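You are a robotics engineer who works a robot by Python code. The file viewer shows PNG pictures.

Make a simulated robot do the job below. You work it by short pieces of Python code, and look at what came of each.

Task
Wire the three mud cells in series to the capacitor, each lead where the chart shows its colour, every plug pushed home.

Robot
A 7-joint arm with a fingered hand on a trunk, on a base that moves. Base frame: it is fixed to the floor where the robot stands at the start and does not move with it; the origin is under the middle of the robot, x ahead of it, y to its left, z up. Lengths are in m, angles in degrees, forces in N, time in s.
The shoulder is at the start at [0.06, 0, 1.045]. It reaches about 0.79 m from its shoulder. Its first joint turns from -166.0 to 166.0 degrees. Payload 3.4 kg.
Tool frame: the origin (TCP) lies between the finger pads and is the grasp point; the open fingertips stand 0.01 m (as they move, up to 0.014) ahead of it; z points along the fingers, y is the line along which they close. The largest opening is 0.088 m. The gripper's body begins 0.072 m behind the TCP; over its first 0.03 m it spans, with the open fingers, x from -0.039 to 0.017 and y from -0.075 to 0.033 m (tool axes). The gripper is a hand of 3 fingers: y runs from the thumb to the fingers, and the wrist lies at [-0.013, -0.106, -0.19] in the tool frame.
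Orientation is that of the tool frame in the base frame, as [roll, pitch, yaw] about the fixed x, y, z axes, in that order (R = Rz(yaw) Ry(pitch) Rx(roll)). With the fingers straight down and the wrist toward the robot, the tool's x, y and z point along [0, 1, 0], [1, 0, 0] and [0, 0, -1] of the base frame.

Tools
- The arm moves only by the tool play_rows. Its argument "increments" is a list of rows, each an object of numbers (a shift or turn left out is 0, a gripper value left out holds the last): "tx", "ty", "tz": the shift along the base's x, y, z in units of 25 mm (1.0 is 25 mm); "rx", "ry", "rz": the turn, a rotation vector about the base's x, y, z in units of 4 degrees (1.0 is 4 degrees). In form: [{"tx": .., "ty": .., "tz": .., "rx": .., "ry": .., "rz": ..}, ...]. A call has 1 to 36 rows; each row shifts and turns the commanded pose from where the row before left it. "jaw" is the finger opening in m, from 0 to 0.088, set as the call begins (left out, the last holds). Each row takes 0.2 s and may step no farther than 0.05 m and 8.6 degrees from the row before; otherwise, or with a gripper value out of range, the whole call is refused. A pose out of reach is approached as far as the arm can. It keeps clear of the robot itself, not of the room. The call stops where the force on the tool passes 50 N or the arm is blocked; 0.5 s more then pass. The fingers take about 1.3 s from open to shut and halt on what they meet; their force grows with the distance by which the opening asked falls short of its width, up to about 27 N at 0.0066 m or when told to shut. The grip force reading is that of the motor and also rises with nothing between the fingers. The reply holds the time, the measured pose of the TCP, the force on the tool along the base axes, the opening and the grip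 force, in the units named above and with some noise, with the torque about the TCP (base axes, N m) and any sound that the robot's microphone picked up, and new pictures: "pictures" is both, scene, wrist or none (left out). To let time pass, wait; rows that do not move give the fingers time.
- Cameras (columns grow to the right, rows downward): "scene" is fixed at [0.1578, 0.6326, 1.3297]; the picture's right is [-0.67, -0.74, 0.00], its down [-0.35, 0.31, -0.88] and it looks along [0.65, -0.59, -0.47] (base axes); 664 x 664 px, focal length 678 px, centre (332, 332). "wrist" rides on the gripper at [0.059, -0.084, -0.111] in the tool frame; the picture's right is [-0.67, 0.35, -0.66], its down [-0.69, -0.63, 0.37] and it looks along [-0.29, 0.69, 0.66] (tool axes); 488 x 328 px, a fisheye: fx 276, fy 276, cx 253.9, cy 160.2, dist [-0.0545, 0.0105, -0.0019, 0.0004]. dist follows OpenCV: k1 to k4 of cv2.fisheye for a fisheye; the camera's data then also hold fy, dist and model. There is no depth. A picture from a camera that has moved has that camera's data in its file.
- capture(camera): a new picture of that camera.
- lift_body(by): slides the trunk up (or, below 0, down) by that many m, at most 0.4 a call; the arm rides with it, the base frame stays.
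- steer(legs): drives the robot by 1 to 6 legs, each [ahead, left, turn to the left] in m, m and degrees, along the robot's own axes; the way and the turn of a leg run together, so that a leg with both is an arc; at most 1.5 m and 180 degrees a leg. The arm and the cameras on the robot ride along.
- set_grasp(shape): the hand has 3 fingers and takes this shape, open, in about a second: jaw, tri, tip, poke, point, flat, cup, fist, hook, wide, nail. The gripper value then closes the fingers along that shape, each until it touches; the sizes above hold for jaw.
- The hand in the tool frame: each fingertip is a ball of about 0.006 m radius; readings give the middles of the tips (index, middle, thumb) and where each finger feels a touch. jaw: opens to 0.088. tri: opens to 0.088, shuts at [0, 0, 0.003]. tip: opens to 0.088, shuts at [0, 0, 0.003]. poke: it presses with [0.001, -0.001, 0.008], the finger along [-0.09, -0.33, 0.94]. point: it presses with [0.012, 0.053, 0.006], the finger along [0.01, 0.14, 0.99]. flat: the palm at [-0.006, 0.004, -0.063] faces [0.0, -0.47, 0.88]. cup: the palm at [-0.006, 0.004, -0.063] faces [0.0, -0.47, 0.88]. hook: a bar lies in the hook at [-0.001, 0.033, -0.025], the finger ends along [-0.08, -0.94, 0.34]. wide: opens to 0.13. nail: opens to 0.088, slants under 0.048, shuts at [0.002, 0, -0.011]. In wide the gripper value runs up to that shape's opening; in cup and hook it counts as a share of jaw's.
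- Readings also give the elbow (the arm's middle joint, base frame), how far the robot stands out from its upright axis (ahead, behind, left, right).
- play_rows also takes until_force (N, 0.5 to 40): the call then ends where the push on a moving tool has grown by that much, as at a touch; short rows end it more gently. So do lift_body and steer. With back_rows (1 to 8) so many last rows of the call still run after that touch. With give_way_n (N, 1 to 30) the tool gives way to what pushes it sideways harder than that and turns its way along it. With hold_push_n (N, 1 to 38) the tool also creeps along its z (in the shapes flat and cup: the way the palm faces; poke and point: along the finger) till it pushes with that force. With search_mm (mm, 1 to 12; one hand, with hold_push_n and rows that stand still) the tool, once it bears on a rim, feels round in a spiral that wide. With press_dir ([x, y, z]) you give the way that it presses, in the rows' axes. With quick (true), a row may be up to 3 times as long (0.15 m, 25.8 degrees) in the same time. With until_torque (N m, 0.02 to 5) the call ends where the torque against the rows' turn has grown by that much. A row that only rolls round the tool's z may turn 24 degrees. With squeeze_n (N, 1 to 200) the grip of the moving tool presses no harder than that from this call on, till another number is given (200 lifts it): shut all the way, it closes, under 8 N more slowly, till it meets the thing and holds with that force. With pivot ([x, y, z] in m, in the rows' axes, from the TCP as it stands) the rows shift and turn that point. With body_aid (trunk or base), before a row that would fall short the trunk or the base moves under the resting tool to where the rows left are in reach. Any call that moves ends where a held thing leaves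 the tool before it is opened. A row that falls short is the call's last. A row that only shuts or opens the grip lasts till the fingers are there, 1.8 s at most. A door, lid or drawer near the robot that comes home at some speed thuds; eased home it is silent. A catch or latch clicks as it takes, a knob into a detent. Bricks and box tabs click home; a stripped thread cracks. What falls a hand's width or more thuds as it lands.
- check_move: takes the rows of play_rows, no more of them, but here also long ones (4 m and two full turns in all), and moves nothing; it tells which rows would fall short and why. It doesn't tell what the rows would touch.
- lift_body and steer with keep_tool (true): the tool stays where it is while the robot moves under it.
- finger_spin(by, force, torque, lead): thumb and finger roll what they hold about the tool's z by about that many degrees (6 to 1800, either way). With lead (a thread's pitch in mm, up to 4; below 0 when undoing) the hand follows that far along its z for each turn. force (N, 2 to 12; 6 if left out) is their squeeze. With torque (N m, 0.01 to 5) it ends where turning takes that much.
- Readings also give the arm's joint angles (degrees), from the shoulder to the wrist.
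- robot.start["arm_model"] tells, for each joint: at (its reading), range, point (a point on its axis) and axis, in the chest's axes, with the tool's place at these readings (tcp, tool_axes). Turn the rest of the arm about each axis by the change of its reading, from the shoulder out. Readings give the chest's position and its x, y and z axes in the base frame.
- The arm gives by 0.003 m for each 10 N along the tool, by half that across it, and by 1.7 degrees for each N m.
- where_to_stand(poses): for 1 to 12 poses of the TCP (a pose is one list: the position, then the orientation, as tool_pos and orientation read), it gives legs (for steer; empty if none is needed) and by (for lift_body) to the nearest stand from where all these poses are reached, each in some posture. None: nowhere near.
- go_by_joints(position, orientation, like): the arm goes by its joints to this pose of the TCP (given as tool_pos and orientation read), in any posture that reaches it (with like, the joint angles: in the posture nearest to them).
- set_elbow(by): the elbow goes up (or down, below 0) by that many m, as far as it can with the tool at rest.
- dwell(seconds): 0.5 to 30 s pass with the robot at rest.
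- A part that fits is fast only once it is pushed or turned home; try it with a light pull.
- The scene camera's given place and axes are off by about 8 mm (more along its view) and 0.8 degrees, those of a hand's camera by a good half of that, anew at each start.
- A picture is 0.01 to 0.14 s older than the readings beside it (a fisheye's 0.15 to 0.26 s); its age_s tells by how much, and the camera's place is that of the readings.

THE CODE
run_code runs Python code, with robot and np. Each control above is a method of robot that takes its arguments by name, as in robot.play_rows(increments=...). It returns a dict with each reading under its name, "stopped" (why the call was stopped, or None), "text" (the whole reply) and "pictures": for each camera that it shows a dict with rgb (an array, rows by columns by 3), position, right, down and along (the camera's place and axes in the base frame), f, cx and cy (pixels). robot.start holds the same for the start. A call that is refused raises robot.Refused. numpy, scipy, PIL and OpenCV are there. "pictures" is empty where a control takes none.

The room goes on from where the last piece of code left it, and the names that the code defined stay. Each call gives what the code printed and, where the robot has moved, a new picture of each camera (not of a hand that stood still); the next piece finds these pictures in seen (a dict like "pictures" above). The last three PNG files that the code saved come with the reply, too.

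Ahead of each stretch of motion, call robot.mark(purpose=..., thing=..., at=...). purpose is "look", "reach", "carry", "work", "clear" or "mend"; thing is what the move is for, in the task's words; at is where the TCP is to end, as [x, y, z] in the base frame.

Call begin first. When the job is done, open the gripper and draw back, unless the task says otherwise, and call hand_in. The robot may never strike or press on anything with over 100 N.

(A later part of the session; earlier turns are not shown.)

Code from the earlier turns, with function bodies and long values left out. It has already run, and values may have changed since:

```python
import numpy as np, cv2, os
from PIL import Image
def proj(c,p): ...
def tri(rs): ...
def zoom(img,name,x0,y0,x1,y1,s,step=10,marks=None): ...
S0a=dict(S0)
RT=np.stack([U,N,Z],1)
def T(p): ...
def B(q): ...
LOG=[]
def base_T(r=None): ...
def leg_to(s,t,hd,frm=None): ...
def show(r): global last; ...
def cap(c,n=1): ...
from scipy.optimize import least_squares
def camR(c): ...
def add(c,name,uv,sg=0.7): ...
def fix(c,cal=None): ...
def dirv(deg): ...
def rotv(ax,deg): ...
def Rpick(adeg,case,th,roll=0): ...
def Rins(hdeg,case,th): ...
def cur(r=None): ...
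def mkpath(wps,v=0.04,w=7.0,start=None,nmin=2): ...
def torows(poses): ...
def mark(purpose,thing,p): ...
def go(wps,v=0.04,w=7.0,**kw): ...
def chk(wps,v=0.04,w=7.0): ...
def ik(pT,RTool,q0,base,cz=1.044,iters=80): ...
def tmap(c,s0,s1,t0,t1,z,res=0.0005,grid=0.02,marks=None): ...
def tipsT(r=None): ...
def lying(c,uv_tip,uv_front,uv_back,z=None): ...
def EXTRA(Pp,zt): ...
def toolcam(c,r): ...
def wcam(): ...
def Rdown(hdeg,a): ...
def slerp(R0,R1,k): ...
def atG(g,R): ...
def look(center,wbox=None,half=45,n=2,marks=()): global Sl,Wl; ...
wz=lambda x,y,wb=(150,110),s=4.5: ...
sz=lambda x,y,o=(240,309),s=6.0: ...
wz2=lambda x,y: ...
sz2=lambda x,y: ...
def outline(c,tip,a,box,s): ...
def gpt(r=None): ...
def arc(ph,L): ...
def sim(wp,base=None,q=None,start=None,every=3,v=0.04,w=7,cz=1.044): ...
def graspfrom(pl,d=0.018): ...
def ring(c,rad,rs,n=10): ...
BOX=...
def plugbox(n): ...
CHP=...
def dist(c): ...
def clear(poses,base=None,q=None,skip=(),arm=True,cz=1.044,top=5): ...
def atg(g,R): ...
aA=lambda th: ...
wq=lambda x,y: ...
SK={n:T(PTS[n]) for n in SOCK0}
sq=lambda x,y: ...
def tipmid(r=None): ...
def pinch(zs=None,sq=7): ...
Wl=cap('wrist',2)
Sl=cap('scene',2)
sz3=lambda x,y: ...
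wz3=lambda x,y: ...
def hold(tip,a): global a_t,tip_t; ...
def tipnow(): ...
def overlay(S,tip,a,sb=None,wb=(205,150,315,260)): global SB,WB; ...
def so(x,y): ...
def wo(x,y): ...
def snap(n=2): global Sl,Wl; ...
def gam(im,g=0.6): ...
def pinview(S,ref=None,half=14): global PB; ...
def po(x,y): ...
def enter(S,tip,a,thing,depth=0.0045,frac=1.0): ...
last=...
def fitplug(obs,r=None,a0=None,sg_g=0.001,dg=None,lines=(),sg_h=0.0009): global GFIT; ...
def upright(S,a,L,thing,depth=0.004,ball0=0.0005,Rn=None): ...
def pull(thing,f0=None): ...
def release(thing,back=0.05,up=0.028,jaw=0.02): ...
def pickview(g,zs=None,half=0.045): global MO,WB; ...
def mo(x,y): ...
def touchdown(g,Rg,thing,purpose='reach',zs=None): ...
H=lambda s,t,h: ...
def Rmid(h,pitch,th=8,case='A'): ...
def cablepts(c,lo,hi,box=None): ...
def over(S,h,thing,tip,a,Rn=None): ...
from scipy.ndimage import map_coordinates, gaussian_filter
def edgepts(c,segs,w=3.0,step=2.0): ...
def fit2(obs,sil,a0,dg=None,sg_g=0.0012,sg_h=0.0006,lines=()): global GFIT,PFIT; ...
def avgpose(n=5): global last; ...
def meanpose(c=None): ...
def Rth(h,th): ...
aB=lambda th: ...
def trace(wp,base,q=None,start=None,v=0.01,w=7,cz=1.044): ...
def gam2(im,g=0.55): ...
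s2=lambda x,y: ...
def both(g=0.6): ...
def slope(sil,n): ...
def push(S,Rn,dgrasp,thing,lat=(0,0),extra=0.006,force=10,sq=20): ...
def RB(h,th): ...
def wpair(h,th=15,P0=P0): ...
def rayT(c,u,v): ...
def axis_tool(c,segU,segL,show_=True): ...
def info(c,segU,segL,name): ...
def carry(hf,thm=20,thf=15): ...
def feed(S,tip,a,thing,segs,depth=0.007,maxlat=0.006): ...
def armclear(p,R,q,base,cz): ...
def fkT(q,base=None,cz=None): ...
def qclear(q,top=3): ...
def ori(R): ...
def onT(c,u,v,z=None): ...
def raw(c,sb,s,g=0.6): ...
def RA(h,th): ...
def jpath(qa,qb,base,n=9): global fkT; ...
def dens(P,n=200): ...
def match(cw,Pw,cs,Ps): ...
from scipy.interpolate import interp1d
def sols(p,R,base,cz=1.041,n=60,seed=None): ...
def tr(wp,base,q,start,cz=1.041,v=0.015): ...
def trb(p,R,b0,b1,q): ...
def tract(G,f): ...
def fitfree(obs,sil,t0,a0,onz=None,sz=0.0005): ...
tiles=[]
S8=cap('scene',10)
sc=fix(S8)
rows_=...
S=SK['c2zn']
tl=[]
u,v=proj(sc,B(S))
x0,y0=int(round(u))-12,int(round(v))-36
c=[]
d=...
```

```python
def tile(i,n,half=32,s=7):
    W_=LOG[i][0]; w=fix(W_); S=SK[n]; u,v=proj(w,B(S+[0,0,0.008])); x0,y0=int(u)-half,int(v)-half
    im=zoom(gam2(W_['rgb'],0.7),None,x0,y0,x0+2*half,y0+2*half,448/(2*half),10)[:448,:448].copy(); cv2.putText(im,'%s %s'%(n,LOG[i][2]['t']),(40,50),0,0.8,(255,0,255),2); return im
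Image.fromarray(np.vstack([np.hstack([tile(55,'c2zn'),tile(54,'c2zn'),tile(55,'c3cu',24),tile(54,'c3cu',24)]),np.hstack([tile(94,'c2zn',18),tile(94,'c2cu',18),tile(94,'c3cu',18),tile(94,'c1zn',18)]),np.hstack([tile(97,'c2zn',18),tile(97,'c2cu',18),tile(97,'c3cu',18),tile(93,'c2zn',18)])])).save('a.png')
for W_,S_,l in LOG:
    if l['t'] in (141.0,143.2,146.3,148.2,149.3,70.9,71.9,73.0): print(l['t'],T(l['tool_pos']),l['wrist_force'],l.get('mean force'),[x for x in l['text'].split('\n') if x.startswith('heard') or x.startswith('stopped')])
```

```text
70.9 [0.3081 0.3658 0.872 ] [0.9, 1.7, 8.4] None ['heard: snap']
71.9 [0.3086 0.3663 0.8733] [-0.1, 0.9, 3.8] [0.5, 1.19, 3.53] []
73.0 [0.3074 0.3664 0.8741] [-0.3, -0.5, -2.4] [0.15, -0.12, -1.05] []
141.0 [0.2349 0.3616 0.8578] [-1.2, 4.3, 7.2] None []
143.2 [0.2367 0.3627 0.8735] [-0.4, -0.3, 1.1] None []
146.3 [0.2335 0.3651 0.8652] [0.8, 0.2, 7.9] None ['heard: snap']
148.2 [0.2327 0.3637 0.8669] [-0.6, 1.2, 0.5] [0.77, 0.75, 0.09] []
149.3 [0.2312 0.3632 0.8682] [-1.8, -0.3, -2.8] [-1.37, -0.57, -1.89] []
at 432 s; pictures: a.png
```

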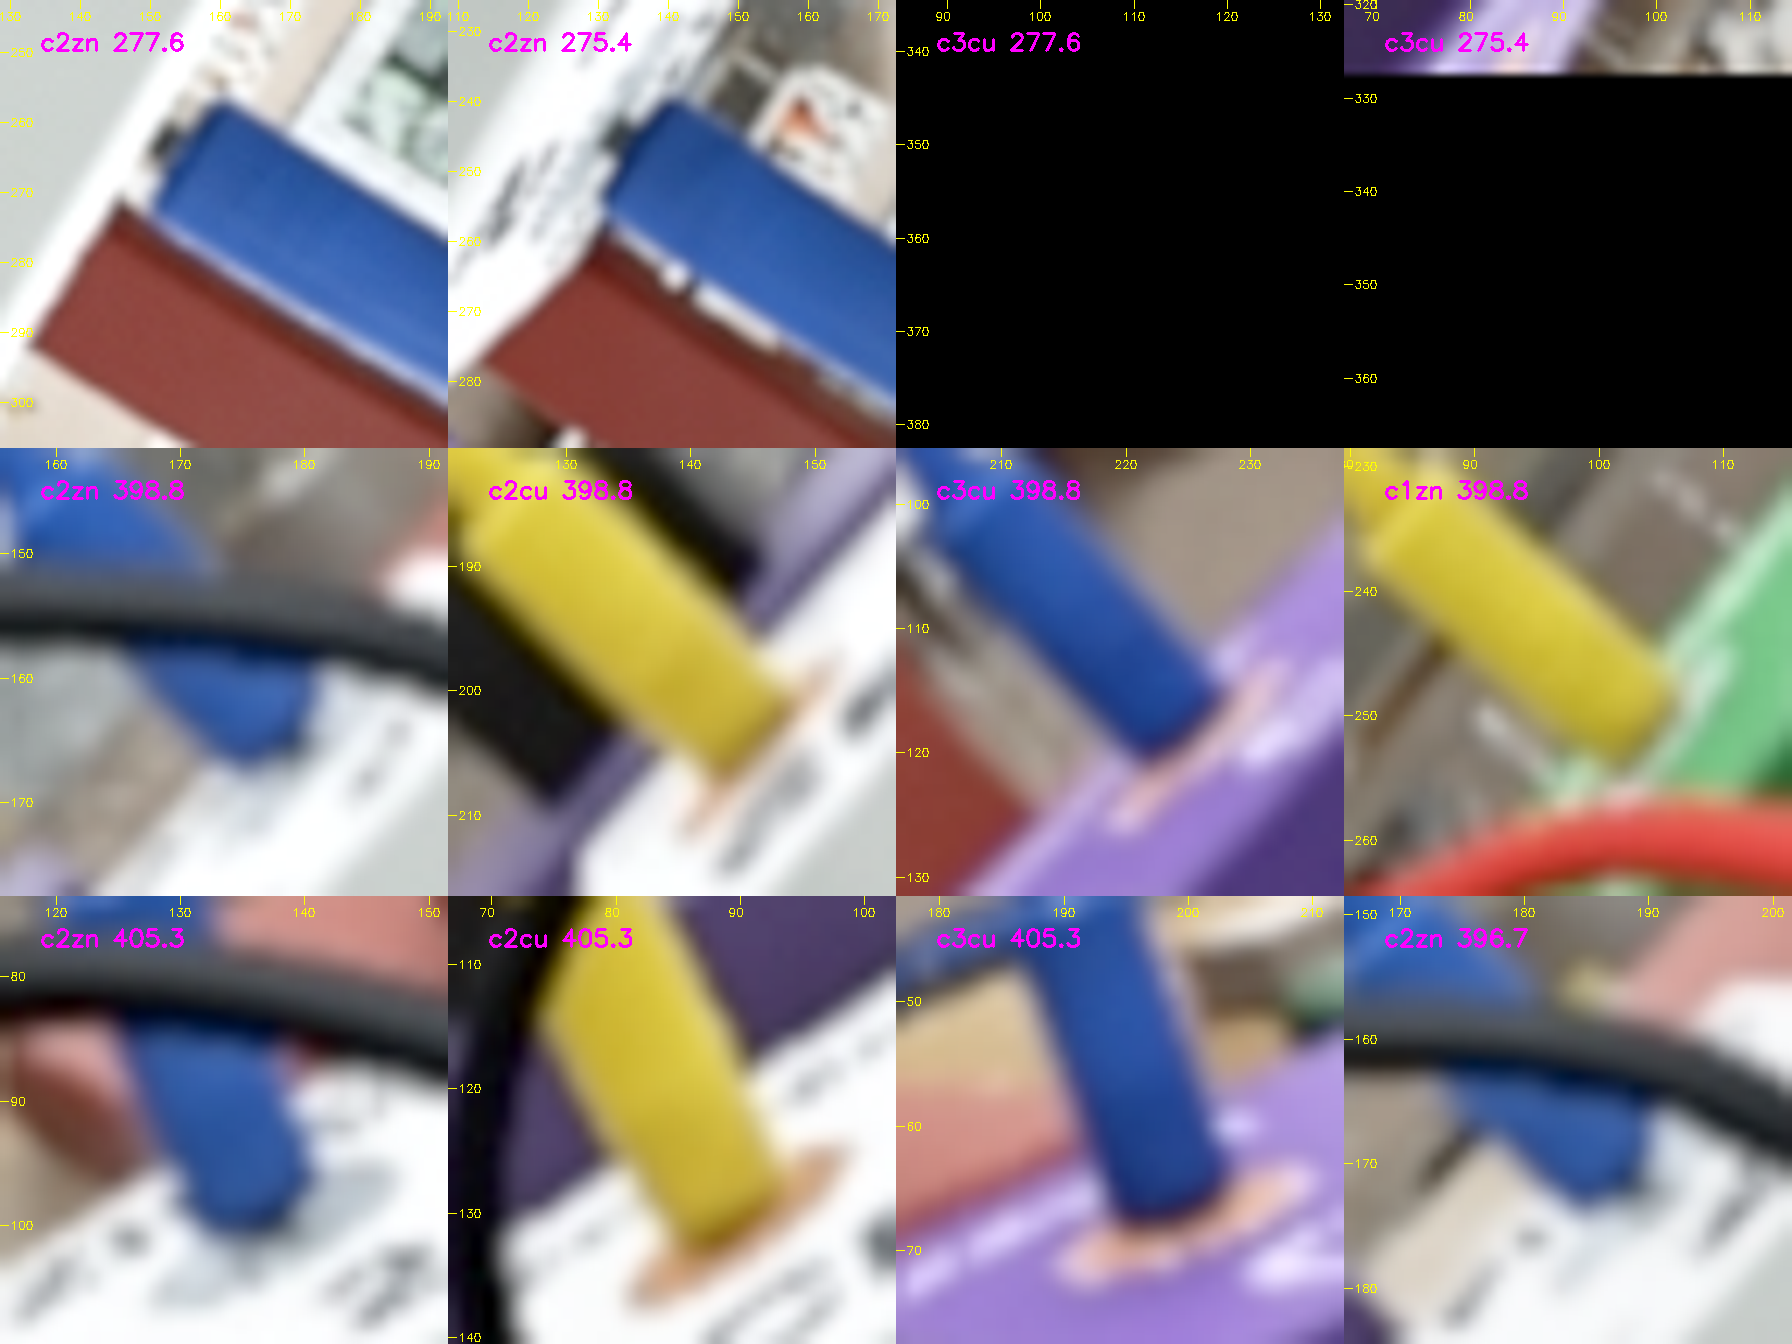

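```python
sc=fix(Sl); wc=fix(Wl)
sp=np.array([(286,348),(286,340),(291,330),(300,321.5),(311,315.5),(322,312.7),(345,312.7),(365,314),(385,316),(400,323),(412,334),(425,353),(437,374),(446,392),(447,405)],float)
fs=interp1d(np.linspace(0,1,len(sp)),sp,axis=0); KC=[]
for u,v in [(136,190),(128,181),(115,175.5),(100,174),(85,177),(70,186),(55,200),(43,215),(36,235),(36,260),(42,280),(53,300),(69,325)]:
    cand=sorted((sum(tri([rayT(wc,u,v),rayT(sc,*fs(k))])[1]),k) for k in np.linspace(0,1,300))
    P,e=tri([rayT(wc,u,v),rayT(sc,*fs(cand[0][1]))]); KC.append(P); print((u,v),fs(cand[0][1]).round(0),P.round(3),np.round(e,4))
```

```text
(136, 190) [331. 313.] [0.366 0.293 0.938] [0.0002 0.0002]
(128, 181) [321. 313.] [0.364 0.308 0.942] [0. 0.]
(115, 175.5) [292. 329.] [0.355 0.349 0.931] [0. 0.]
(100, 174) [298. 323.] [0.342 0.345 0.945] [0. 0.]
(85, 177) [314. 315.] [0.328 0.328 0.96 ] [0. 0.]
(70, 186) [286. 347.] [0.301 0.374 0.939] [0.0001 0.0001]
(55, 200) [346. 313.] [0.296 0.3   0.972] [0. 0.]
(43, 215) [361. 314.] [0.282 0.287 0.975] [0.0002 0.0002]
(36, 235) [380. 315.] [0.272 0.268 0.974] [0.0002 0.0002]
(36, 260) [396. 321.] [0.264 0.251 0.967] [0.0001 0.0001]
(42, 280) [405. 328.] [0.26  0.239 0.958] [0. 0.]
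(53, 300) [414. 337.] [0.257 0.229 0.945] [0.0002 0.0002]
(69, 325) [423. 350.] [0.253 0.217 0.927] [0.0003 0.0003]
at 432 s; pictures: none, as the robot has not moved
```

```python
KA=np.array([(0.366,0.355,0.90),(0.355,0.349,0.931),(0.342,0.343,0.947),(0.328,0.328,0.96),(0.296,0.30,0.972),(0.282,0.287,0.975),(0.272,0.268,0.974),(0.264,0.251,0.967),(0.26,0.239,0.958),(0.253,0.217,0.927),(0.243,0.19,0.875),(0.241,0.186,0.847)])
KP=interp1d(np.linspace(0,1,len(KA)),KA,axis=0)(np.linspace(0,1,120))
BOX.pop('kloop',None)
def dist(c):
    d={k:np.linalg.norm(np.maximum(0,np.maximum(np.array(lo)-c,c-np.array(hi)))) for k,(lo,hi) in BOX.items()}
    d['chart']=np.linalg.norm(CHP-c,axis=1).min(); d['karc']=np.linalg.norm(KP-c,axis=1).min()-0.002; return d
SB2=SK['c2zn']; gt=np.array([0.0025,-0.001,-0.0112]); p,R=cur(); bn=base_T()
for h,th in ((90,38),(100,38),(108,38),(100,30),(100,46)):
    Rg=RA(h,th); gg=SB2+[0,0,0.0215]; zt=Rg[:,2]
    wp=[atg([0.32,0.185,1.02],slerp(R,Rg,0.4)),atg([0.21,0.225,1.0],Rg),atg([0.212,0.285,0.935],Rg),atg(gg-zt*0.03,Rg),atg(gg,Rg)]
    print(h,th,tr(wp,bn,last['joint angles'],(p,R)))
    clear(mkpath(wp,0.01,7),cz=1.04,top=7,skip=[('thumb','p_c2zn'),('fing','p_c2zn')])
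```

```text
90 38 (array([-24.2436,  96.6597, -88.1776,  20.9865,  33.9737,  47.2091, 137.41  ]), np.float64(0.021505013111571214), np.float64(11.80075921436088), np.float64(19.70357552104148), np.float64(504.6743813029929))
clear: [(('flange', 'rloop'), -5, 43), (('fing', 'karc'), 0, 30), (('fing', 'bloop'), 0, 43), (('thumb', 'rloop'), 7, 36), (('thumb', 'p_c2cu'), 8, 42), (('palm', 'karc'), 10, 33), (('fing', 'c3'), 10, 43)] ik err 0.0208 q [-18.  97. -94.   9.  37.  52. 141.]
100 38 (array([-17.4714,  93.1308, -61.1968,  13.7992,   6.4678,  41.155 , 134.7784]), np.float64(0.004289223665368581), np.float64(11.798994541026929), np.float64(19.40894580728603), np.float64(420.05647858237853))
clear: [(('fing', 'bloop'), -5, 43), (('fing', 'karc'), -2, 29), (('flange', 'rloop'), 2, 44), (('palm', 'karc'), 3, 33), (('thumb', 'p_c2cu'), 9, 44), (('thumb', 'rloop'), 9, 37), (('fing', 'c3'), 10, 44)] ik err 0.0042 q [-17.  93. -61.  14.   6.  41. 135.]
108 38 (array([-22.4843,  85.5928, -50.8152,  32.4904,   0.1911,  25.0404, 127.081 ]), np.float64(0.00014675450902145782), np.float64(30.490393183369825), np.float64(8.065835762233739), np.float64(353.96724605732663))
clear: [(('fing', 'bloop'), -7, 42), (('flange', 'karc'), -5, 41), (('palm', 'karc'), -2, 32), (('fing', 'karc'), -1, 29), (('fing', 'p_c3cu'), 7, 42), (('fing', 'c3'), 10, 44), (('flange', 'rloop'), 10, 44)] ik err 0.0001 q [-22.  85. -50.  33.  -0.  25. 127.]
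100 30 (array([-25.3192,  96.3169, -78.6437,  26.5307,  20.5551,  31.5182, 142.0697]), np.float64(0.00014675450902145782), np.float64(21.683067895301818), np.float64(9.85379173625467), np.float64(429.13777364646387))
clear: [(('flange', 'rloop'), -8, 44), (('fing', 'bloop'), -2, 44), (('fing', 'karc'), -2, 29), (('palm', 'karc'), 2, 33), (('wrist', 'rloop'), 2, 44), (('fing', 'c3'), 6, 44), (('thumb', 'rloop'), 8, 37)] ik err 0.0001 q [-26.  96. -78.  27.  20.  31. 142.]
100 46 (array([-13.2402,  92.5315, -48.0507,   6.392 ,  -1.0794,  49.1884, 125.7035]), np.float64(0.013989389238275389), np.float64(4.391961303107692), np.float64(13.443150375676883), np.float64(425.1133877144929))
clear: [(('fing', 'bloop'), -8, 43), (('fing', 'karc'), -1, 29), (('palm', 'karc'), 5, 33), (('thumb', 'p_c2cu'), 9, 44), (('fing', 'p_c3cu'), 10, 42), (('palm', 'bloop'), 10, 44), (('thumb', 'rloop'), 11, 37)] ik err 0.0152 q [-16.  90. -49.  13.  -1.  46. 126.]
at 432 s; pictures: none, as the robot has not moved
```

```python
BOX.pop('rloop',None); BOX.pop('bloop',None)
# red lead from the pictures at 396.7 s, blue from the present ones
def curve(Wc,Sc,wpts,spts):
    w=fix(Wc); s=fix(Sc); f=interp1d(np.linspace(0,1,len(spts)),np.array(spts,float),axis=0); out=[]; k0=0
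    for u,v in wpts:
        c=min((sum(tri([rayT(w,u,v),rayT(s,*f(k))])[1]),k) for k in np.linspace(k0,min(1,k0+0.3),80)); k0=c[1]
        P,e=tri([rayT(w,u,v),rayT(s,*f(k0))]); out.append(P); print(P.round(3),round(e[0],4),end='; ')
    print(); return np.array(out)
RC=curve(LOG[93][0],Sl,[(190,297),(170,283),(140,274),(105,273),(80,287),(70,308),(52,318),(38,300),(38,268)],[(474.5,437),(475,428),(470,427),(462,438),(456,458),(458,490),(458,525),(450,543),(430,532),(410,512),(393,496),(390,510)])
BC=curve(Wl,Sl,[(100,218),(90,204),(75,194),(55,190),(40,189)],[(300,372),(300,363),(296,359),(288,358.5),(279,359),(274,362),(265,351),(253,340)])
BC2=curve(Wl,Sl,[(56,247),(46,232),(42,210),(41,185),(38,168)],[(319,403),(317,393),(308,383),(295,372),(280,361),(266,350),(253,340)])
```

```text
[0.176 0.185 0.846] 0.0001; [0.17  0.206 0.85 ] 0.0; [0.159 0.216 0.862] 0.0018; [0.141 0.227 0.877] 0.0008; [0.106 0.253 0.88 ] 0.0002; [0.07  0.27  0.873] 0.0; [0.014 0.31  0.874] 0.0005; [0.007 0.329 0.895] 0.0002; [0.031 0.35  0.915] 0.0; 
[0.312 0.354 0.893] 0.0004; [0.311 0.359 0.913] 0.0; [0.299 0.379 0.924] 0.0; [0.277 0.394 0.936] 0.0; [0.259 0.4   0.947] 0.0; 
[0.24  0.355 0.894] 0.0; [0.241 0.362 0.915] 0.0; [0.251 0.378 0.933] 0.0001; [0.264 0.399 0.951] 0.0; [0.269 0.413 0.966] 0.0001;
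at 432 s; pictures: none, as the robot has not moved
```

```python
dense=lambda A:interp1d(np.linspace(0,1,len(A)),A,axis=0)(np.linspace(0,1,100))
CUR={'karc':KP,'red':dense(np.vstack([[0.177,0.186,0.847],[0.175,0.19,0.868],RC[3:]])),'blue3':dense(BC),'blue2':dense(BC2)}
def dist(c):
    d={k:np.linalg.norm(np.maximum(0,np.maximum(np.array(lo)-c,c-np.array(hi)))) for k,(lo,hi) in BOX.items()}
    d['chart']=np.linalg.norm(CHP-c,axis=1).min()
    for k,A in CUR.items(): d[k]=np.linalg.norm(A-c,axis=1).min()-0.002
    return d
for b2 in ((0.18,-0.35,90),(0.15,-0.33,90)):
  db=np.array([b2[0]-bn[0],b2[1]-bn[1],0])
  for h,th in ((92,34),(99,34)):
    Rg=RA(h,th); gg=SB2+[0,0,0.0215]; zt=Rg[:,2]
    A1=atg(np.array([0.195,0.25,1.015])-db,Rg)
    q1,*o=tr([A1],bn,last['joint angles'],(p,R)); print(b2,h,q1.round(0),np.round(o,3)); clear(mkpath([A1],0.01,7),cz=1.04,top=3)
    st=(A1[0]+db,Rg)
    clear([(A1[0]+db*k,Rg) for k in np.linspace(0,1,10)],arm=False,top=3)
    wp=[atg([0.20,0.262,0.95],Rg),atg([0.218,0.30,0.908],Rg),atg(gg-zt*0.026,Rg),atg(gg,Rg)]
    q2,*o=tr(wp,b2,q1,st); print('   ',q2.round(0),np.round(o,3))
    clear(mkpath(wp,0.01,7,st),base=b2,q=q1,cz=1.04,top=8,skip=[('thumb','p_c2zn'),('fing','p_c2zn')])
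```

```text
(0.18, -0.35, 90) 92 [-72.  57. -80. 108.  11.  14. 122.] [  0.     31.855   7.244 218.744]
clear: [(('palm', 'chart'), 61, 0), (('fing', 'chart'), 63, 0), (('thumb', 'karc'), 86, 12)] ik err 0.0001 q [-72.  56. -80. 108.   9.  14. 123.]
clear: [(('fing', 'karc'), 47, 9), (('thumb', 'karc'), 74, 4), (('palm', 'karc'), 77, 9)] ik err 0 q [-24.  33. -48. 112. -33. -26. 118.]
    [-44.  82. -67.  77.  20.  12. 129.] [  0.     35.783   4.386 128.539]
clear: [(('fing', 'karc'), 7, 8), (('thumb', 'p_c2cu'), 8, 22), (('fing', 'c3'), 9, 22), (('palm', 'karc'), 9, 12), (('fing', 'c2'), 11, 22), (('thumb', 'c2'), 11, 22), (('fing', 'p_c3cu'), 13, 22), (('thumb', 'yloop2'), 15, 17)] ik err 0.0001 q [-44.  82. -67.  77.  20.  12. 129.]
(0.18, -0.35, 90) 99 [-71.  50. -78. 112.   6.   5. 118.] [  0.     31.374   6.384 188.84 ]
clear: [(('palm', 'chart'), 61, 0), (('fing', 'chart'), 63, 0), (('thumb', 'karc'), 89, 12)] ik err 0.0001 q [-71.  49. -78. 112.   5.   6. 118.]
clear: [(('fing', 'karc'), 44, 8), (('palm', 'karc'), 73, 9), (('thumb', 'karc'), 76, 4)] ik err 0 q [-24.  33. -48. 112. -33. -26. 118.]
    [-41.  76. -61.  81.  15.   2. 124.] [  0.     34.704   4.227 133.973]
clear: [(('palm', 'karc'), 5, 11), (('fing', 'c3'), 8, 22), (('thumb', 'p_c2cu'), 8, 22), (('fing', 'karc'), 9, 8), (('fing', 'p_c3cu'), 11, 21), (('fing', 'c2'), 11, 22), (('thumb', 'c2'), 11, 22), (('flange', 'karc'), 13, 19)] ik err 0.0001 q [-41.  76. -61.  81.  15.   2. 124.]
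(0.15, -0.33, 90) 92 [-73.  53. -82. 115.  10.   9. 118.] [  0.     29.599   8.753 208.646]
clear: [(('palm', 'chart'), 61, 0), (('fing', 'chart'), 63, 0), (('thumb', 'karc'), 106, 11)] ik err 0.0001 q [-73.  53. -82. 115.   9.   9. 119.]
clear: [(('fing', 'karc'), 47, 9), (('thumb', 'karc'), 72, 5), (('palm', 'karc'), 77, 9)] ik err 0 q [-24.  33. -48. 112. -33. -26. 118.]
    [-43.  78. -64.  84.  19.   5. 125.] [  0.     31.95    4.062 132.44 ]
clear: [(('fing', 'karc'), 7, 8), (('thumb', 'p_c2cu'), 8, 22), (('fing', 'c3'), 9, 22), (('palm', 'karc'), 9, 12), (('fing', 'c2'), 11, 22), (('thumb', 'c2'), 11, 22), (('fing', 'p_c3cu'), 13, 22), (('thumb', 'yloop2'), 15, 17)] ik err 0.0001 q [-43.  78. -64.  84.  19.   5. 125.]
(0.15, -0.33, 90) 99 [-71.  45. -80. 118.   5.   0. 114.] [  0.     28.379   7.825 180.691]
clear: [(('palm', 'chart'), 61, 0), (('fing', 'chart'), 63, 0), (('thumb', 'karc'), 109, 10)] ik err 0.0001 q [-71.  45. -80. 118.   4.   0. 115.]
clear: [(('fing', 'karc'), 44, 9), (('palm', 'karc'), 73, 9), (('thumb', 'karc'), 74, 5)] ik err 0 q [-24.  33. -48. 112. -33. -26. 118.]
    [-39.  72. -58.  88.  13.  -5. 121.] [  0.     28.539   3.954 140.47 ]
clear: [(('palm', 'karc'), 5, 11), (('fing', 'c3'), 8, 22), (('thumb', 'p_c2cu'), 8, 22), (('fing', 'karc'), 9, 8), (('fing', 'p_c3cu'), 11, 21), (('fing', 'c2'), 11, 22), (('thumb', 'c2'), 11, 22), (('flange', 'karc'), 13, 19)] ik err 0.0002 q [-39.  72. -58.  88.  13.  -5. 121.]
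at 432 s; pictures: none, as the robot has not moved
```

```python
b2=(0.18,-0.35,90); db=np.array([b2[0]-bn[0],b2[1]-bn[1],0])
Rg=RA(96,33); gg=SB2+[0,0,0.0215]; zt=Rg[:,2]
A1=atg(np.array([0.178,0.245,1.01])-db,Rg)
mark('mend','blue plug in cell 2 zinc, 2 mm short of seated',A1[0]+db)
r=go([A1],0.03,7)
r=robot.steer(legs=[leg_to(*b2)]); show(r)
wp=[atg([0.183,0.252,0.945],Rg),atg([0.21,0.29,0.905],Rg),atg(gg-zt*0.026,Rg)]
clear(mkpath(wp,0.01,7),cz=1.04,top=8)
print(robot.check_move(increments=torows(mkpath(wp+[atg(gg,Rg)],0.02,7)))['text'])
```

```text
t 433.8 stopped None | TCP(table) [0.27   0.1647 1.0032] ori [179.7, -56.7, 74.4] F [-0.2093  0.7786 -0.2   ] w 0.024 grip 0.0
   q [-76.1, 56.4, -80.9, 111.0, 13.9, 10.9, 118.0] base [ 0.273 -0.438 90.369] chest z 1.0402
   rows 7 err mm [ 1.2  0.6 -1.4] deg 0.47
t 435.4 stopped None | TCP(table) [0.1847 0.2534 1.0026] ori [179.9, -56.6, 73.6] F [-0.7923 -0.9707 -0.3   ] w 0.024 grip 0.1
   q [-76.0, 56.3, -80.9, 111.0, 13.9, 10.8, 118.0] base [ 0.186 -0.347 89.569] chest z 1.0398
clear: [(('palm', 'karc'), 12, 13), (('thumb', 'yloop2'), 18, 19), (('flange', 'karc'), 19, 21), (('thumb', 'p_c2cu'), 20, 21), (('fing', 'karc'), 21, 9), (('fing', 'p_c2zn'), 21, 20), (('fing', 'c3'), 22, 21), (('fing', 'p_c3cu'), 24, 21)] ik err 0.0001 q [-48.  75. -64.  89.  20.   2. 122.]
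every row is in reach
fingertips at the last pose, as now bent (base frame): [[0.669, 0.192, 0.874], [0.641, 0.169, 0.883], [0.633, 0.201, 0.874]]
at 435 s; pictures: scene, wrist
```

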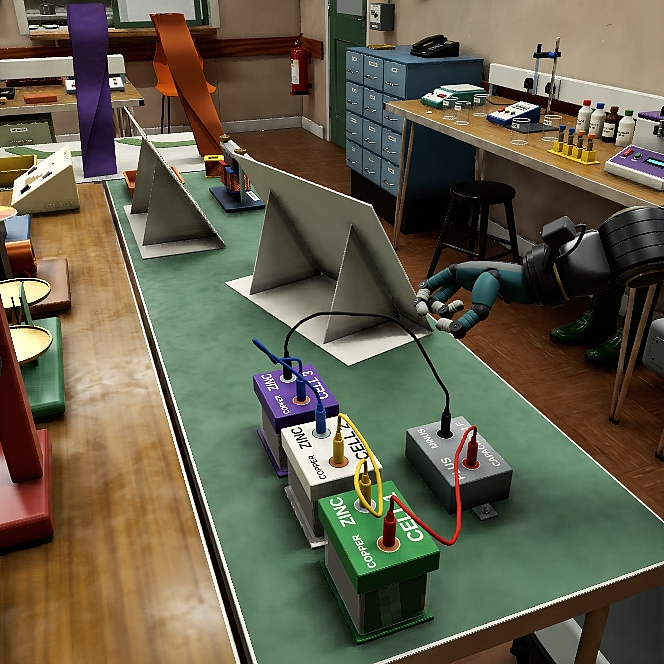

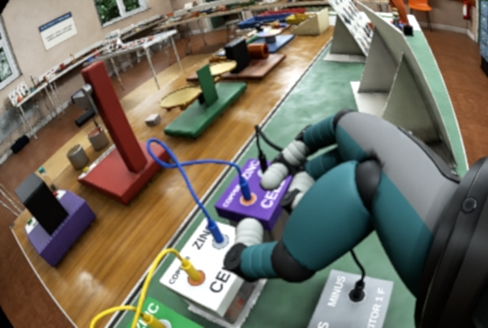

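```python
mark('mend','blue plug in cell 2 zinc, 2 mm short of seated',wp[-1][0])
r=go(wp,0.018,7); print(r.get('touch'))
snap(3); u,v=proj(fix(Sl),B(SB2)); SB=(int(u)-24,int(v)-52,int(u)+36,int(v)+8); WB=(180,140,300,260)
mw=[proj(fix(Wl),B(SB2+[0,0,h])) for h in (0,0.032,0.042)]
A=zoom(gam2(Sl['rgb'],0.6),None,*SB,12,10,[proj(fix(Sl),B(x)) for x in tipsT()]); Bq=zoom(gam2(Wl['rgb'],0.6),None,*WB,6,10,mw); Image.fromarray(np.hstack([A,Bq])).save('a.png')
```

```text
t 438.3 stopped None | TCP(table) [0.2399 0.342  0.8829] ori [179.8, -56.8, 74.2] F [ 0.1132 -0.2778 -0.5   ] w 0.024 grip 0.0
   q [-48.0, 74.6, -64.3, 88.3, 20.7, 2.8, 121.1] base [ 0.186 -0.347 89.569] chest z 1.0398
   rows 13 err mm [-1.  -1.1 -0.7] deg 0.3
None
at 438 s; pictures: scene, wrist, a.png
```

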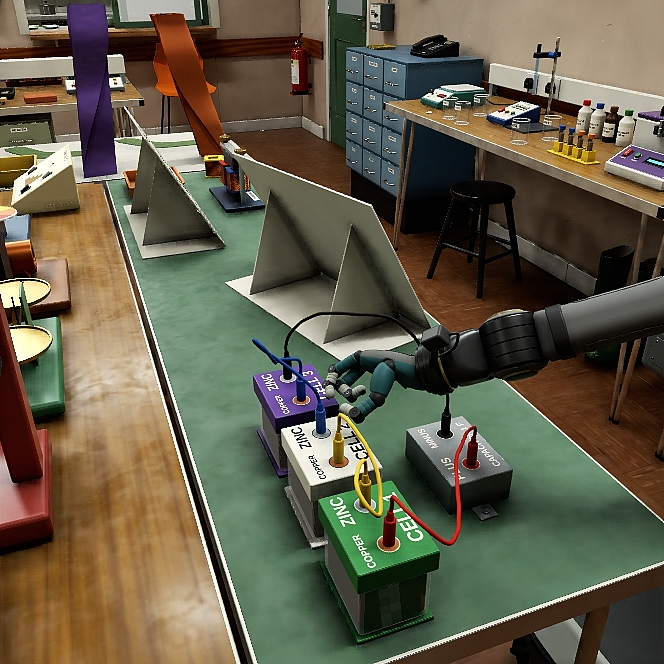

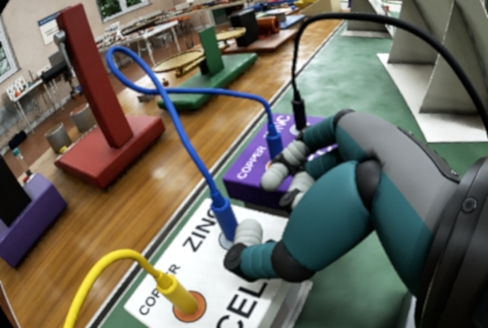

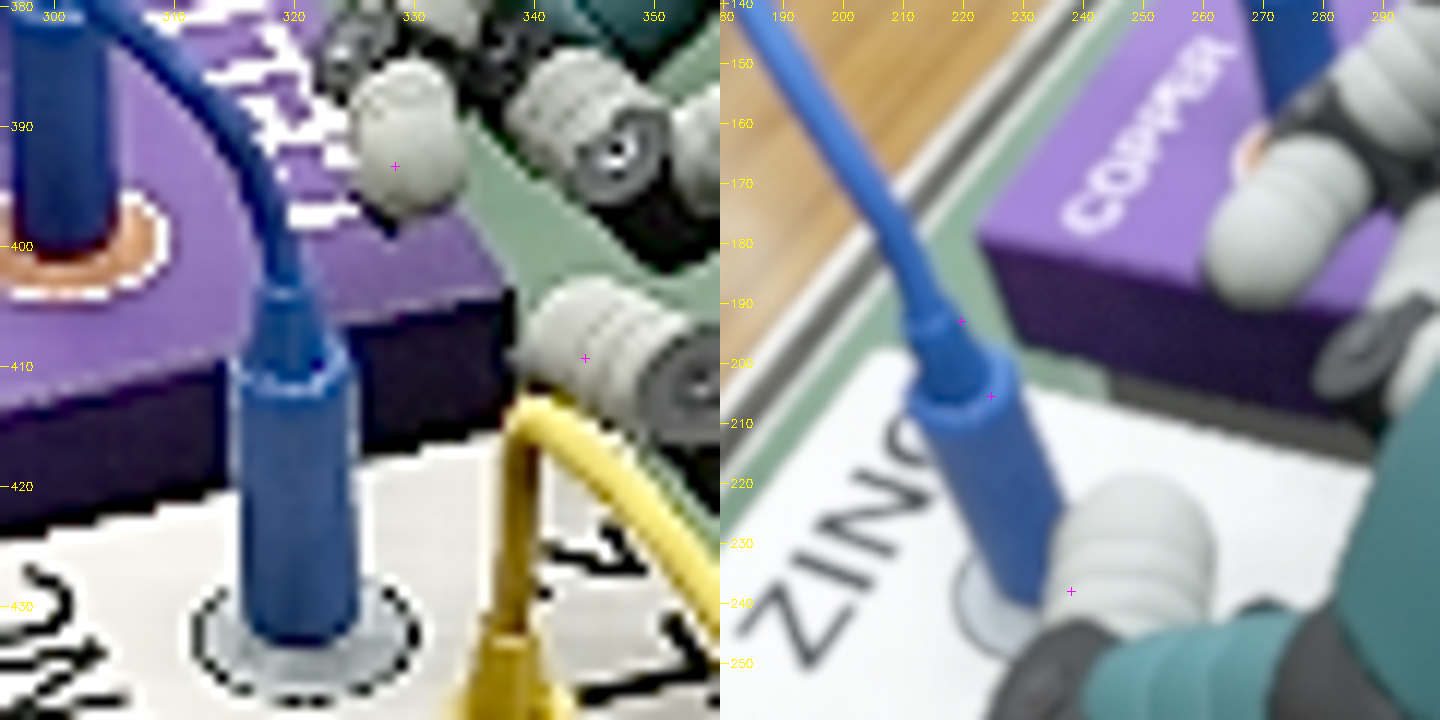

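```python
p,R=meanpose(); wc=wcam(); sc=fix(Sl)
tt=np.array(last['fingertips'])
def res(dh):
    return np.concatenate([(proj(wc,R.T@(SB2+[0,0,0.032]-p-dh))-[219.7,204.3])/1.0,(proj(wc,R.T@(SB2+[0,0,0.042]-p-dh))-[214.3,192.0])/1.2,
        (proj(sc,B(p+dh+R@tt[0]))-[329.7,392.5])/1.0,(proj(sc,B(p+dh+R@tt[2]))-[344.3,407.7])/1.2,dh/0.0012])
s=least_squares(res,np.zeros(3),x_scale=0.001); dh=s.x; print(dh*1e3,s.fun.round(1))
tgt=atg(gg,Rg)[0]; d=tgt-(p+dh); print(d*1e3)
p0,R0=cur(); mark('mend','blue plug in cell 2 zinc, 2 mm short of seated',tgt)
r=go([(p0+d,Rg)],0.008,7,until_force=3); print(r.get('touch'))
snap(3); WB=(200,140,320,260)
A=zoom(gam2(Sl['rgb'],0.6),None,*SB,12,10,[proj(fix(Sl),B(x)) for x in tipsT()]); Bq=zoom(gam2(Wl['rgb'],0.6),None,*WB,6,10,[proj(wcam(),gt),proj(wcam(),gt+Rg.T@[0,0,0.0105])]); Image.fromarray(np.hstack([A,Bq])).save('a.png')
```

```text
[ 1.3327 -2.3357 -1.2936] [ 0.7  0.9  0.8  0.7  0.5  1.   1.4  1.5  1.1 -1.9 -1.1]
[ -4.7844  23.2241 -13.1315]
t 440.2 stopped None | TCP(table) [0.2353 0.366  0.869 ] ori [180.0, -57.3, 73.6] F [ 0.1132 -0.2778  0.6   ] w 0.024 grip 0.1
   q [-45.0, 80.9, -65.8, 79.4, 23.1, 6.6, 123.9] base [ 0.186 -0.347 89.569] chest z 1.0398
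   rows 6 err mm [-0.2 -0.8  0.8] deg 0.38
None
at 440 s; pictures: scene, wrist, a.png
```

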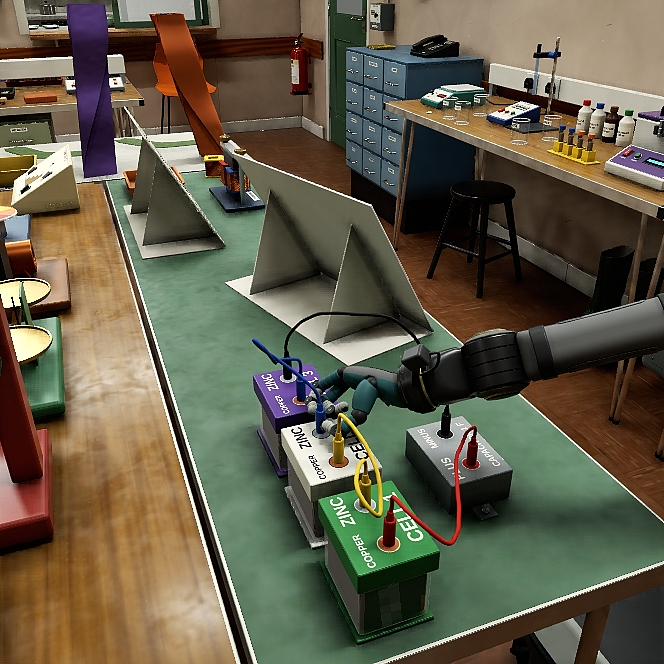

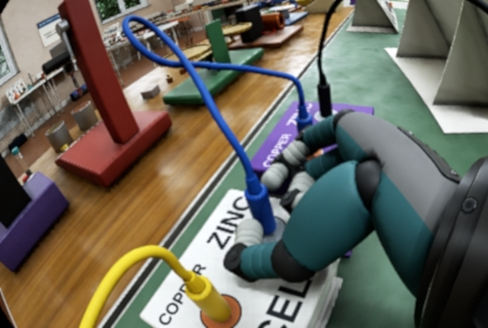

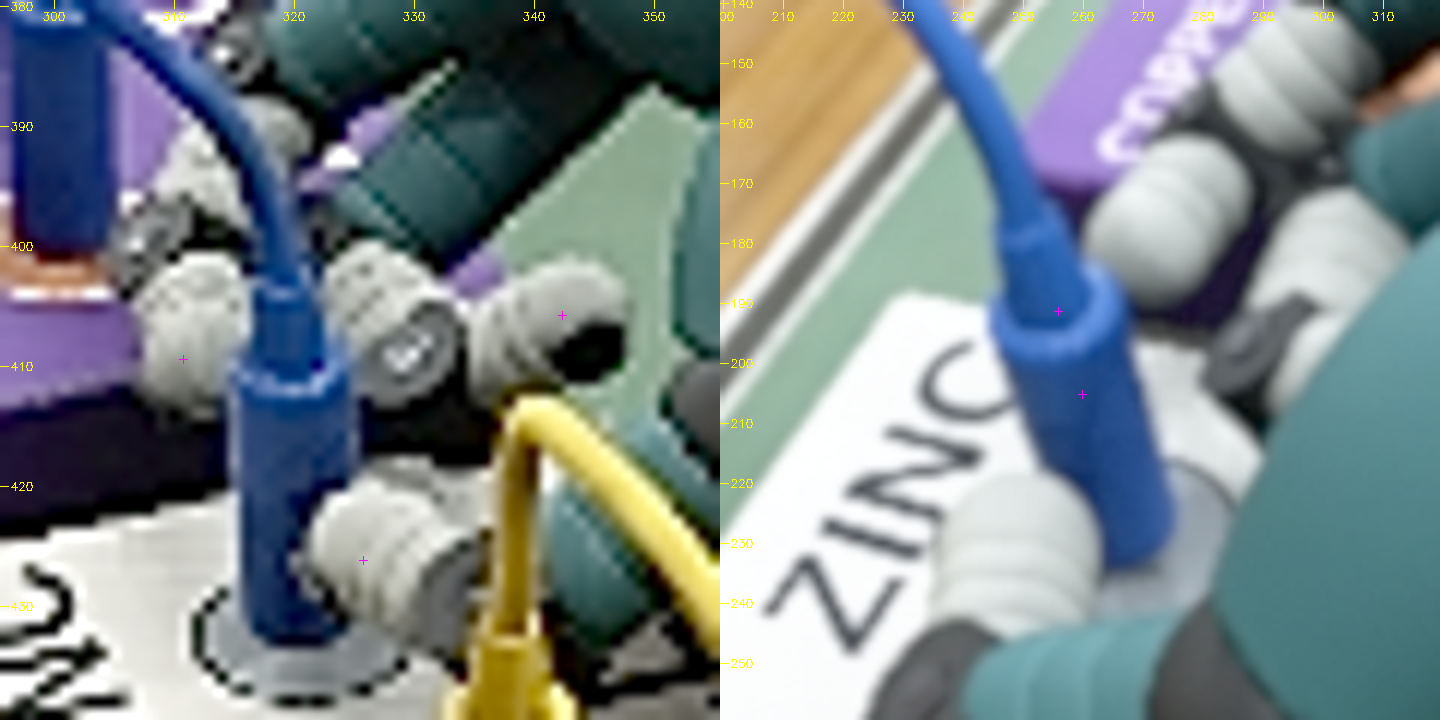

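```python
p,R=cur(); mark('work','blue plug into cell 2 zinc',p+[0,0,-0.003])
r=robot.play_rows(increments=[{}]*6,jaw=0.0,squeeze_n=17); show(r); print(r['fingertips'],r.get('touch'),RT.T@np.array(r.get('mean force')))
F=RT.T@np.array(r.get('mean force'))
if 0.003<r['width']<0.010:
    sh=np.clip(F*[1,1,0]/2500,-0.0012,0.0012); p,R=cur()
    poses=[(p,R),(p+sh*0.7+[0,0,-0.001],R)]+[(p+sh+[0,0,-k],R) for k in (0.003,0.005,0.007,0.0085,0.010,0.011)]
    r=robot.play_rows(increments=torows(poses),until_force=15); show(r); print([l for l in r['text'].split('\n') if l.startswith('heard')],r['fingertips'])
snap(3); both(0.6)
```

```text
t 442.5 stopped None | TCP(table) [0.2345 0.3661 0.8683] ori [-179.8, -57.3, 73.5] F [0.0171 0.2229 0.3   ] w 0.0056 grip 16.9
   q [-45.0, 81.0, -65.9, 79.3, 23.2, 6.7, 123.9] base [ 0.186 -0.347 89.569] chest z 1.0398
[[0.0041, 0.0075, -0.0115], [-0.0066, -0.0028, -0.0473], [0.0023, -0.0111, -0.0127]] [[0.0029, 0.0044, -0.0112], None, [0.002, -0.0084, -0.013]] [-0.0069  0.2024 -0.03  ]
t 444.2 stopped None | TCP(table) [0.2343 0.364  0.8645] ori [-180.0, -57.6, 73.6] F [ 0.8266  1.4166 13.    ] w 0.0063 grip 16.6
   q [-44.9, 82.2, -66.1, 78.8, 23.7, 6.5, 124.5] base [ 0.186 -0.347 89.569] chest z 1.0408
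[] [[0.0041, 0.0075, -0.0115], [-0.0062, -0.0024, -0.0486], [0.0026, -0.0107, -0.0117]]
at 444 s; pictures: scene, wrist, a.png
```

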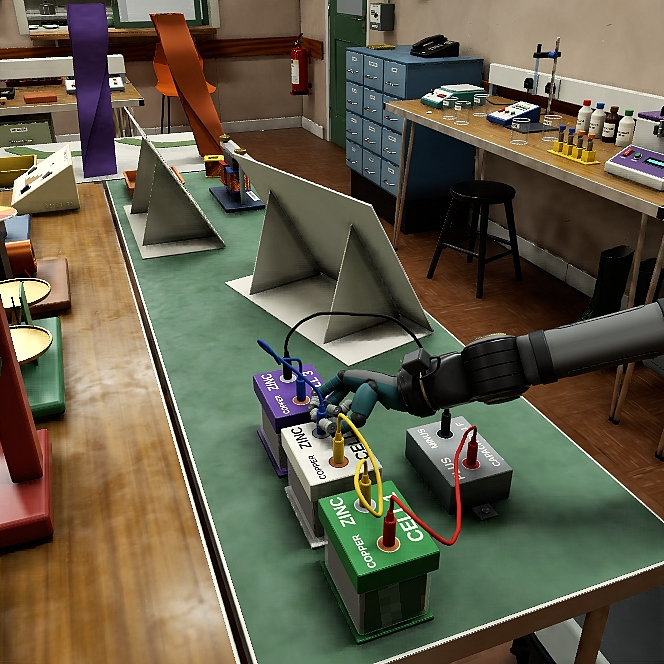

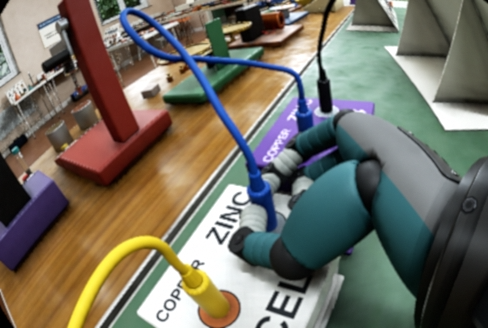

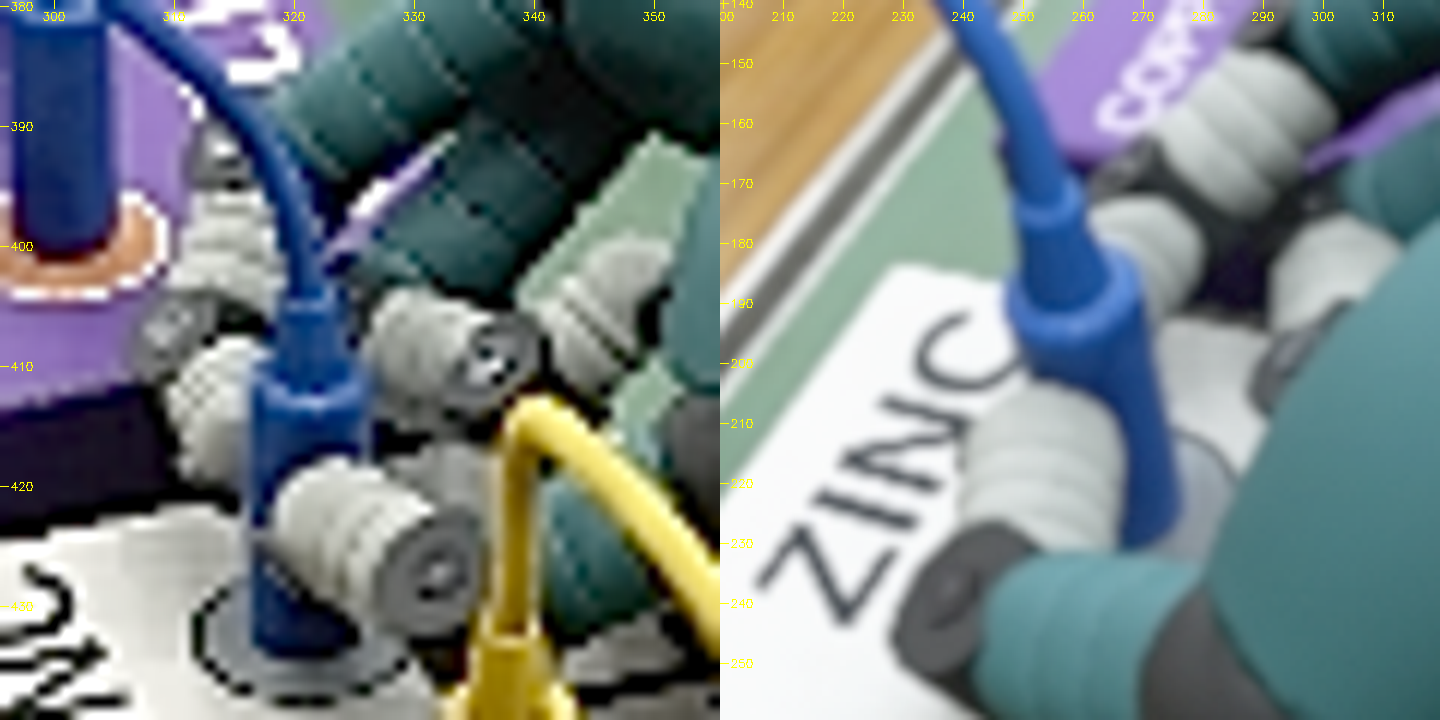

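```python
r=robot.play_rows(increments=[{'tz':-0.06},{'tz':-0.05},{'tz':-0.03},{},{}]); show(r); print([l for l in r['text'].split('\n') if l.startswith('heard')],r['fingertips'],r.get('mean force'))
snap(3); both(0.6)
```

```text
t 445.3 stopped None | TCP(table) [0.2346 0.3661 0.8627] ori [179.8, -57.7, 74.0] F [ 0.9259  3.2928 17.7   ] w 0.0066 grip 17.0
   q [-44.8, 82.6, -66.1, 78.5, 23.9, 6.4, 124.7] base [ 0.186 -0.347 89.569] chest z 1.0408
[] [[0.0041, 0.0075, -0.0115], [-0.0062, -0.0024, -0.0486], [0.0044, -0.0113, -0.0131]] [2.27, 2.52, 17.04]
at 445 s; pictures: scene, wrist, a.png
```

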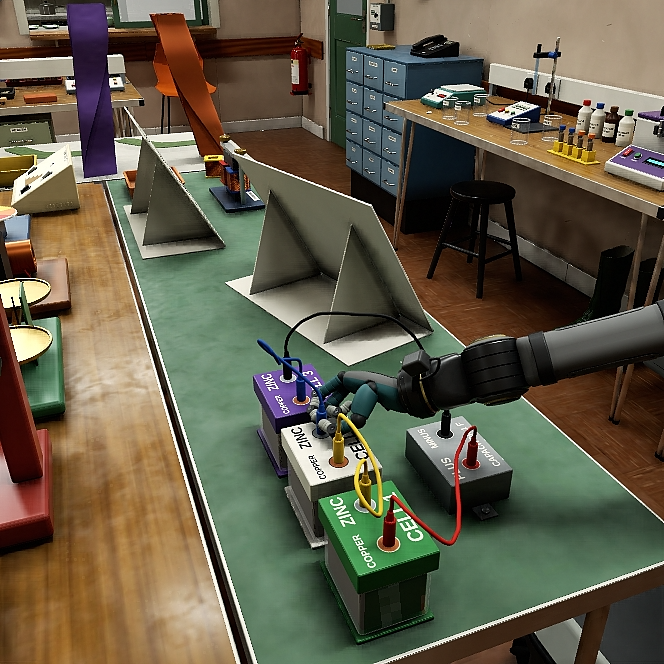

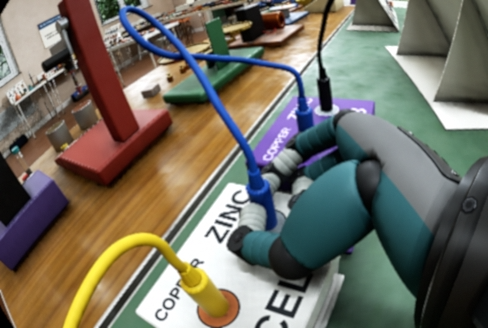

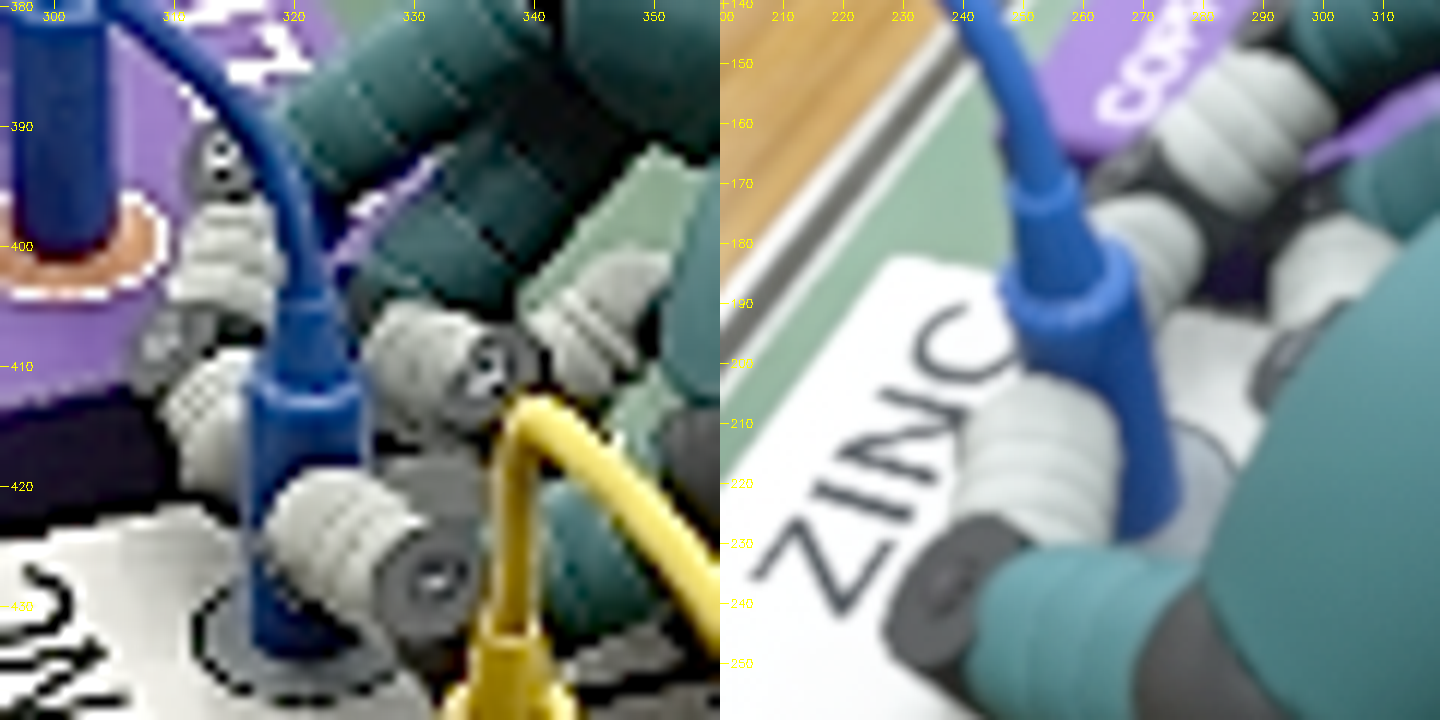

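```python
wp=[atg(gg-zt*0.028,Rg),atg([0.207,0.287,0.905],Rg),atg([0.175,0.24,0.95],Rg),atg([0.135,0.19,1.03],Rg)]
mark('clear','blue plug in cell 2 zinc',wp[-1][0])
r=robot.play_rows(increments=[{'tz':-0.0+0.2},{'tz':0.2}]); show(r)
r=robot.play_rows(increments=[{},{},{}],jaw=0.024,squeeze_n=200); show(r); print(r.get('touch'))
clear(mkpath(wp,0.01,7)[3:],cz=1.04,top=6)
rows=torows(mkpath(wp,0.018,7)); c=robot.check_move(increments=rows); print(c['text'])
if 'every row is in reach' in c['text'] and r['width']>0.02:
    r=go(wp,0.018,7); print(r.get('touch'))
snap(4); S8=cap('scene',8); sc=fix(S8); tiles=[]
for n in ('plus','c1cu','c1zn','c2cu','c2zn','c3cu','c3zn','minus'):
    S=SK[n]; u,v=proj(sc,B(S)); x0,y0=int(u)-13,int(v)-34
    im=zoom(gam2(S8['rgb'],0.6),None,x0,y0,x0+26,y0+42,14,100)
    for h in (0.0,0.030):
        for an_ in np.radians(np.arange(0,360,30)):
            uu,vv=proj(sc,B(S+[0.0057*np.cos(an_),0.0057*np.sin(an_),h])); cv2.circle(im,(int((uu-x0+.5)*14),int((vv-y0+.5)*14)),2,(0,255,255),-1)
    cv2.putText(im,n,(5,25),0,0.8,(255,255,255),2); tiles.append(im)
Image.fromarray(np.vstack([np.hstack(tiles[:4]),np.hstack(tiles[4:])])).save('a.png')
```

```text
t 446.1 stopped None | TCP(table) [0.2348 0.3652 0.8647] ori [-179.9, -57.3, 73.6] F [-0.9707  0.7923  2.3   ] w 0.0055 grip 17.0
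   q [-44.8, 81.5, -65.9, 79.0, 23.6, 6.6, 123.9] base [ 0.186 -0.347 89.569] chest z 1.0397
t 447.6 stopped None | TCP(table) [0.2341 0.3647 0.8635] ori [-179.9, -57.4, 73.7] F [-1.0358 -0.638  -0.4   ] w 0.025 grip 0.1
   q [-44.9, 81.7, -65.9, 79.1, 23.7, 6.5, 124.0] base [ 0.186 -0.347 89.569] chest z 1.04
None
clear: [(('palm', 'karc'), 13, 8), (('thumb', 'p_c2cu'), 14, 0), (('fing', 'c3'), 16, 0), (('fing', 'p_c3cu'), 16, 0), (('fing', 'p_c2zn'), 18, 0), (('thumb', 'yloop2'), 18, 0)] ik err 0.0002 q [-96.  59. -91. 120.  16.  18. 119.]
every row is in reach
fingertips at the last pose, as now bent (base frame): [[0.512, 0.076, 1.029], [0.484, 0.055, 1.038], [0.477, 0.086, 1.03]]
t 451.6 stopped None | TCP(table) [0.1365 0.1979 1.0226] ori [-179.8, -56.9, 73.5] F [ 0.5693  0.9879 -1.    ] w 0.0246 grip 0.0
   q [-95.3, 59.1, -91.1, 119.7, 16.1, 18.3, 119.7] base [ 0.186 -0.347 89.569] chest z 1.0403
   rows 17 err mm [-1.4  0.2 -0.8] deg 0.22
None
at 452 s; pictures: scene, wrist, a.png
```

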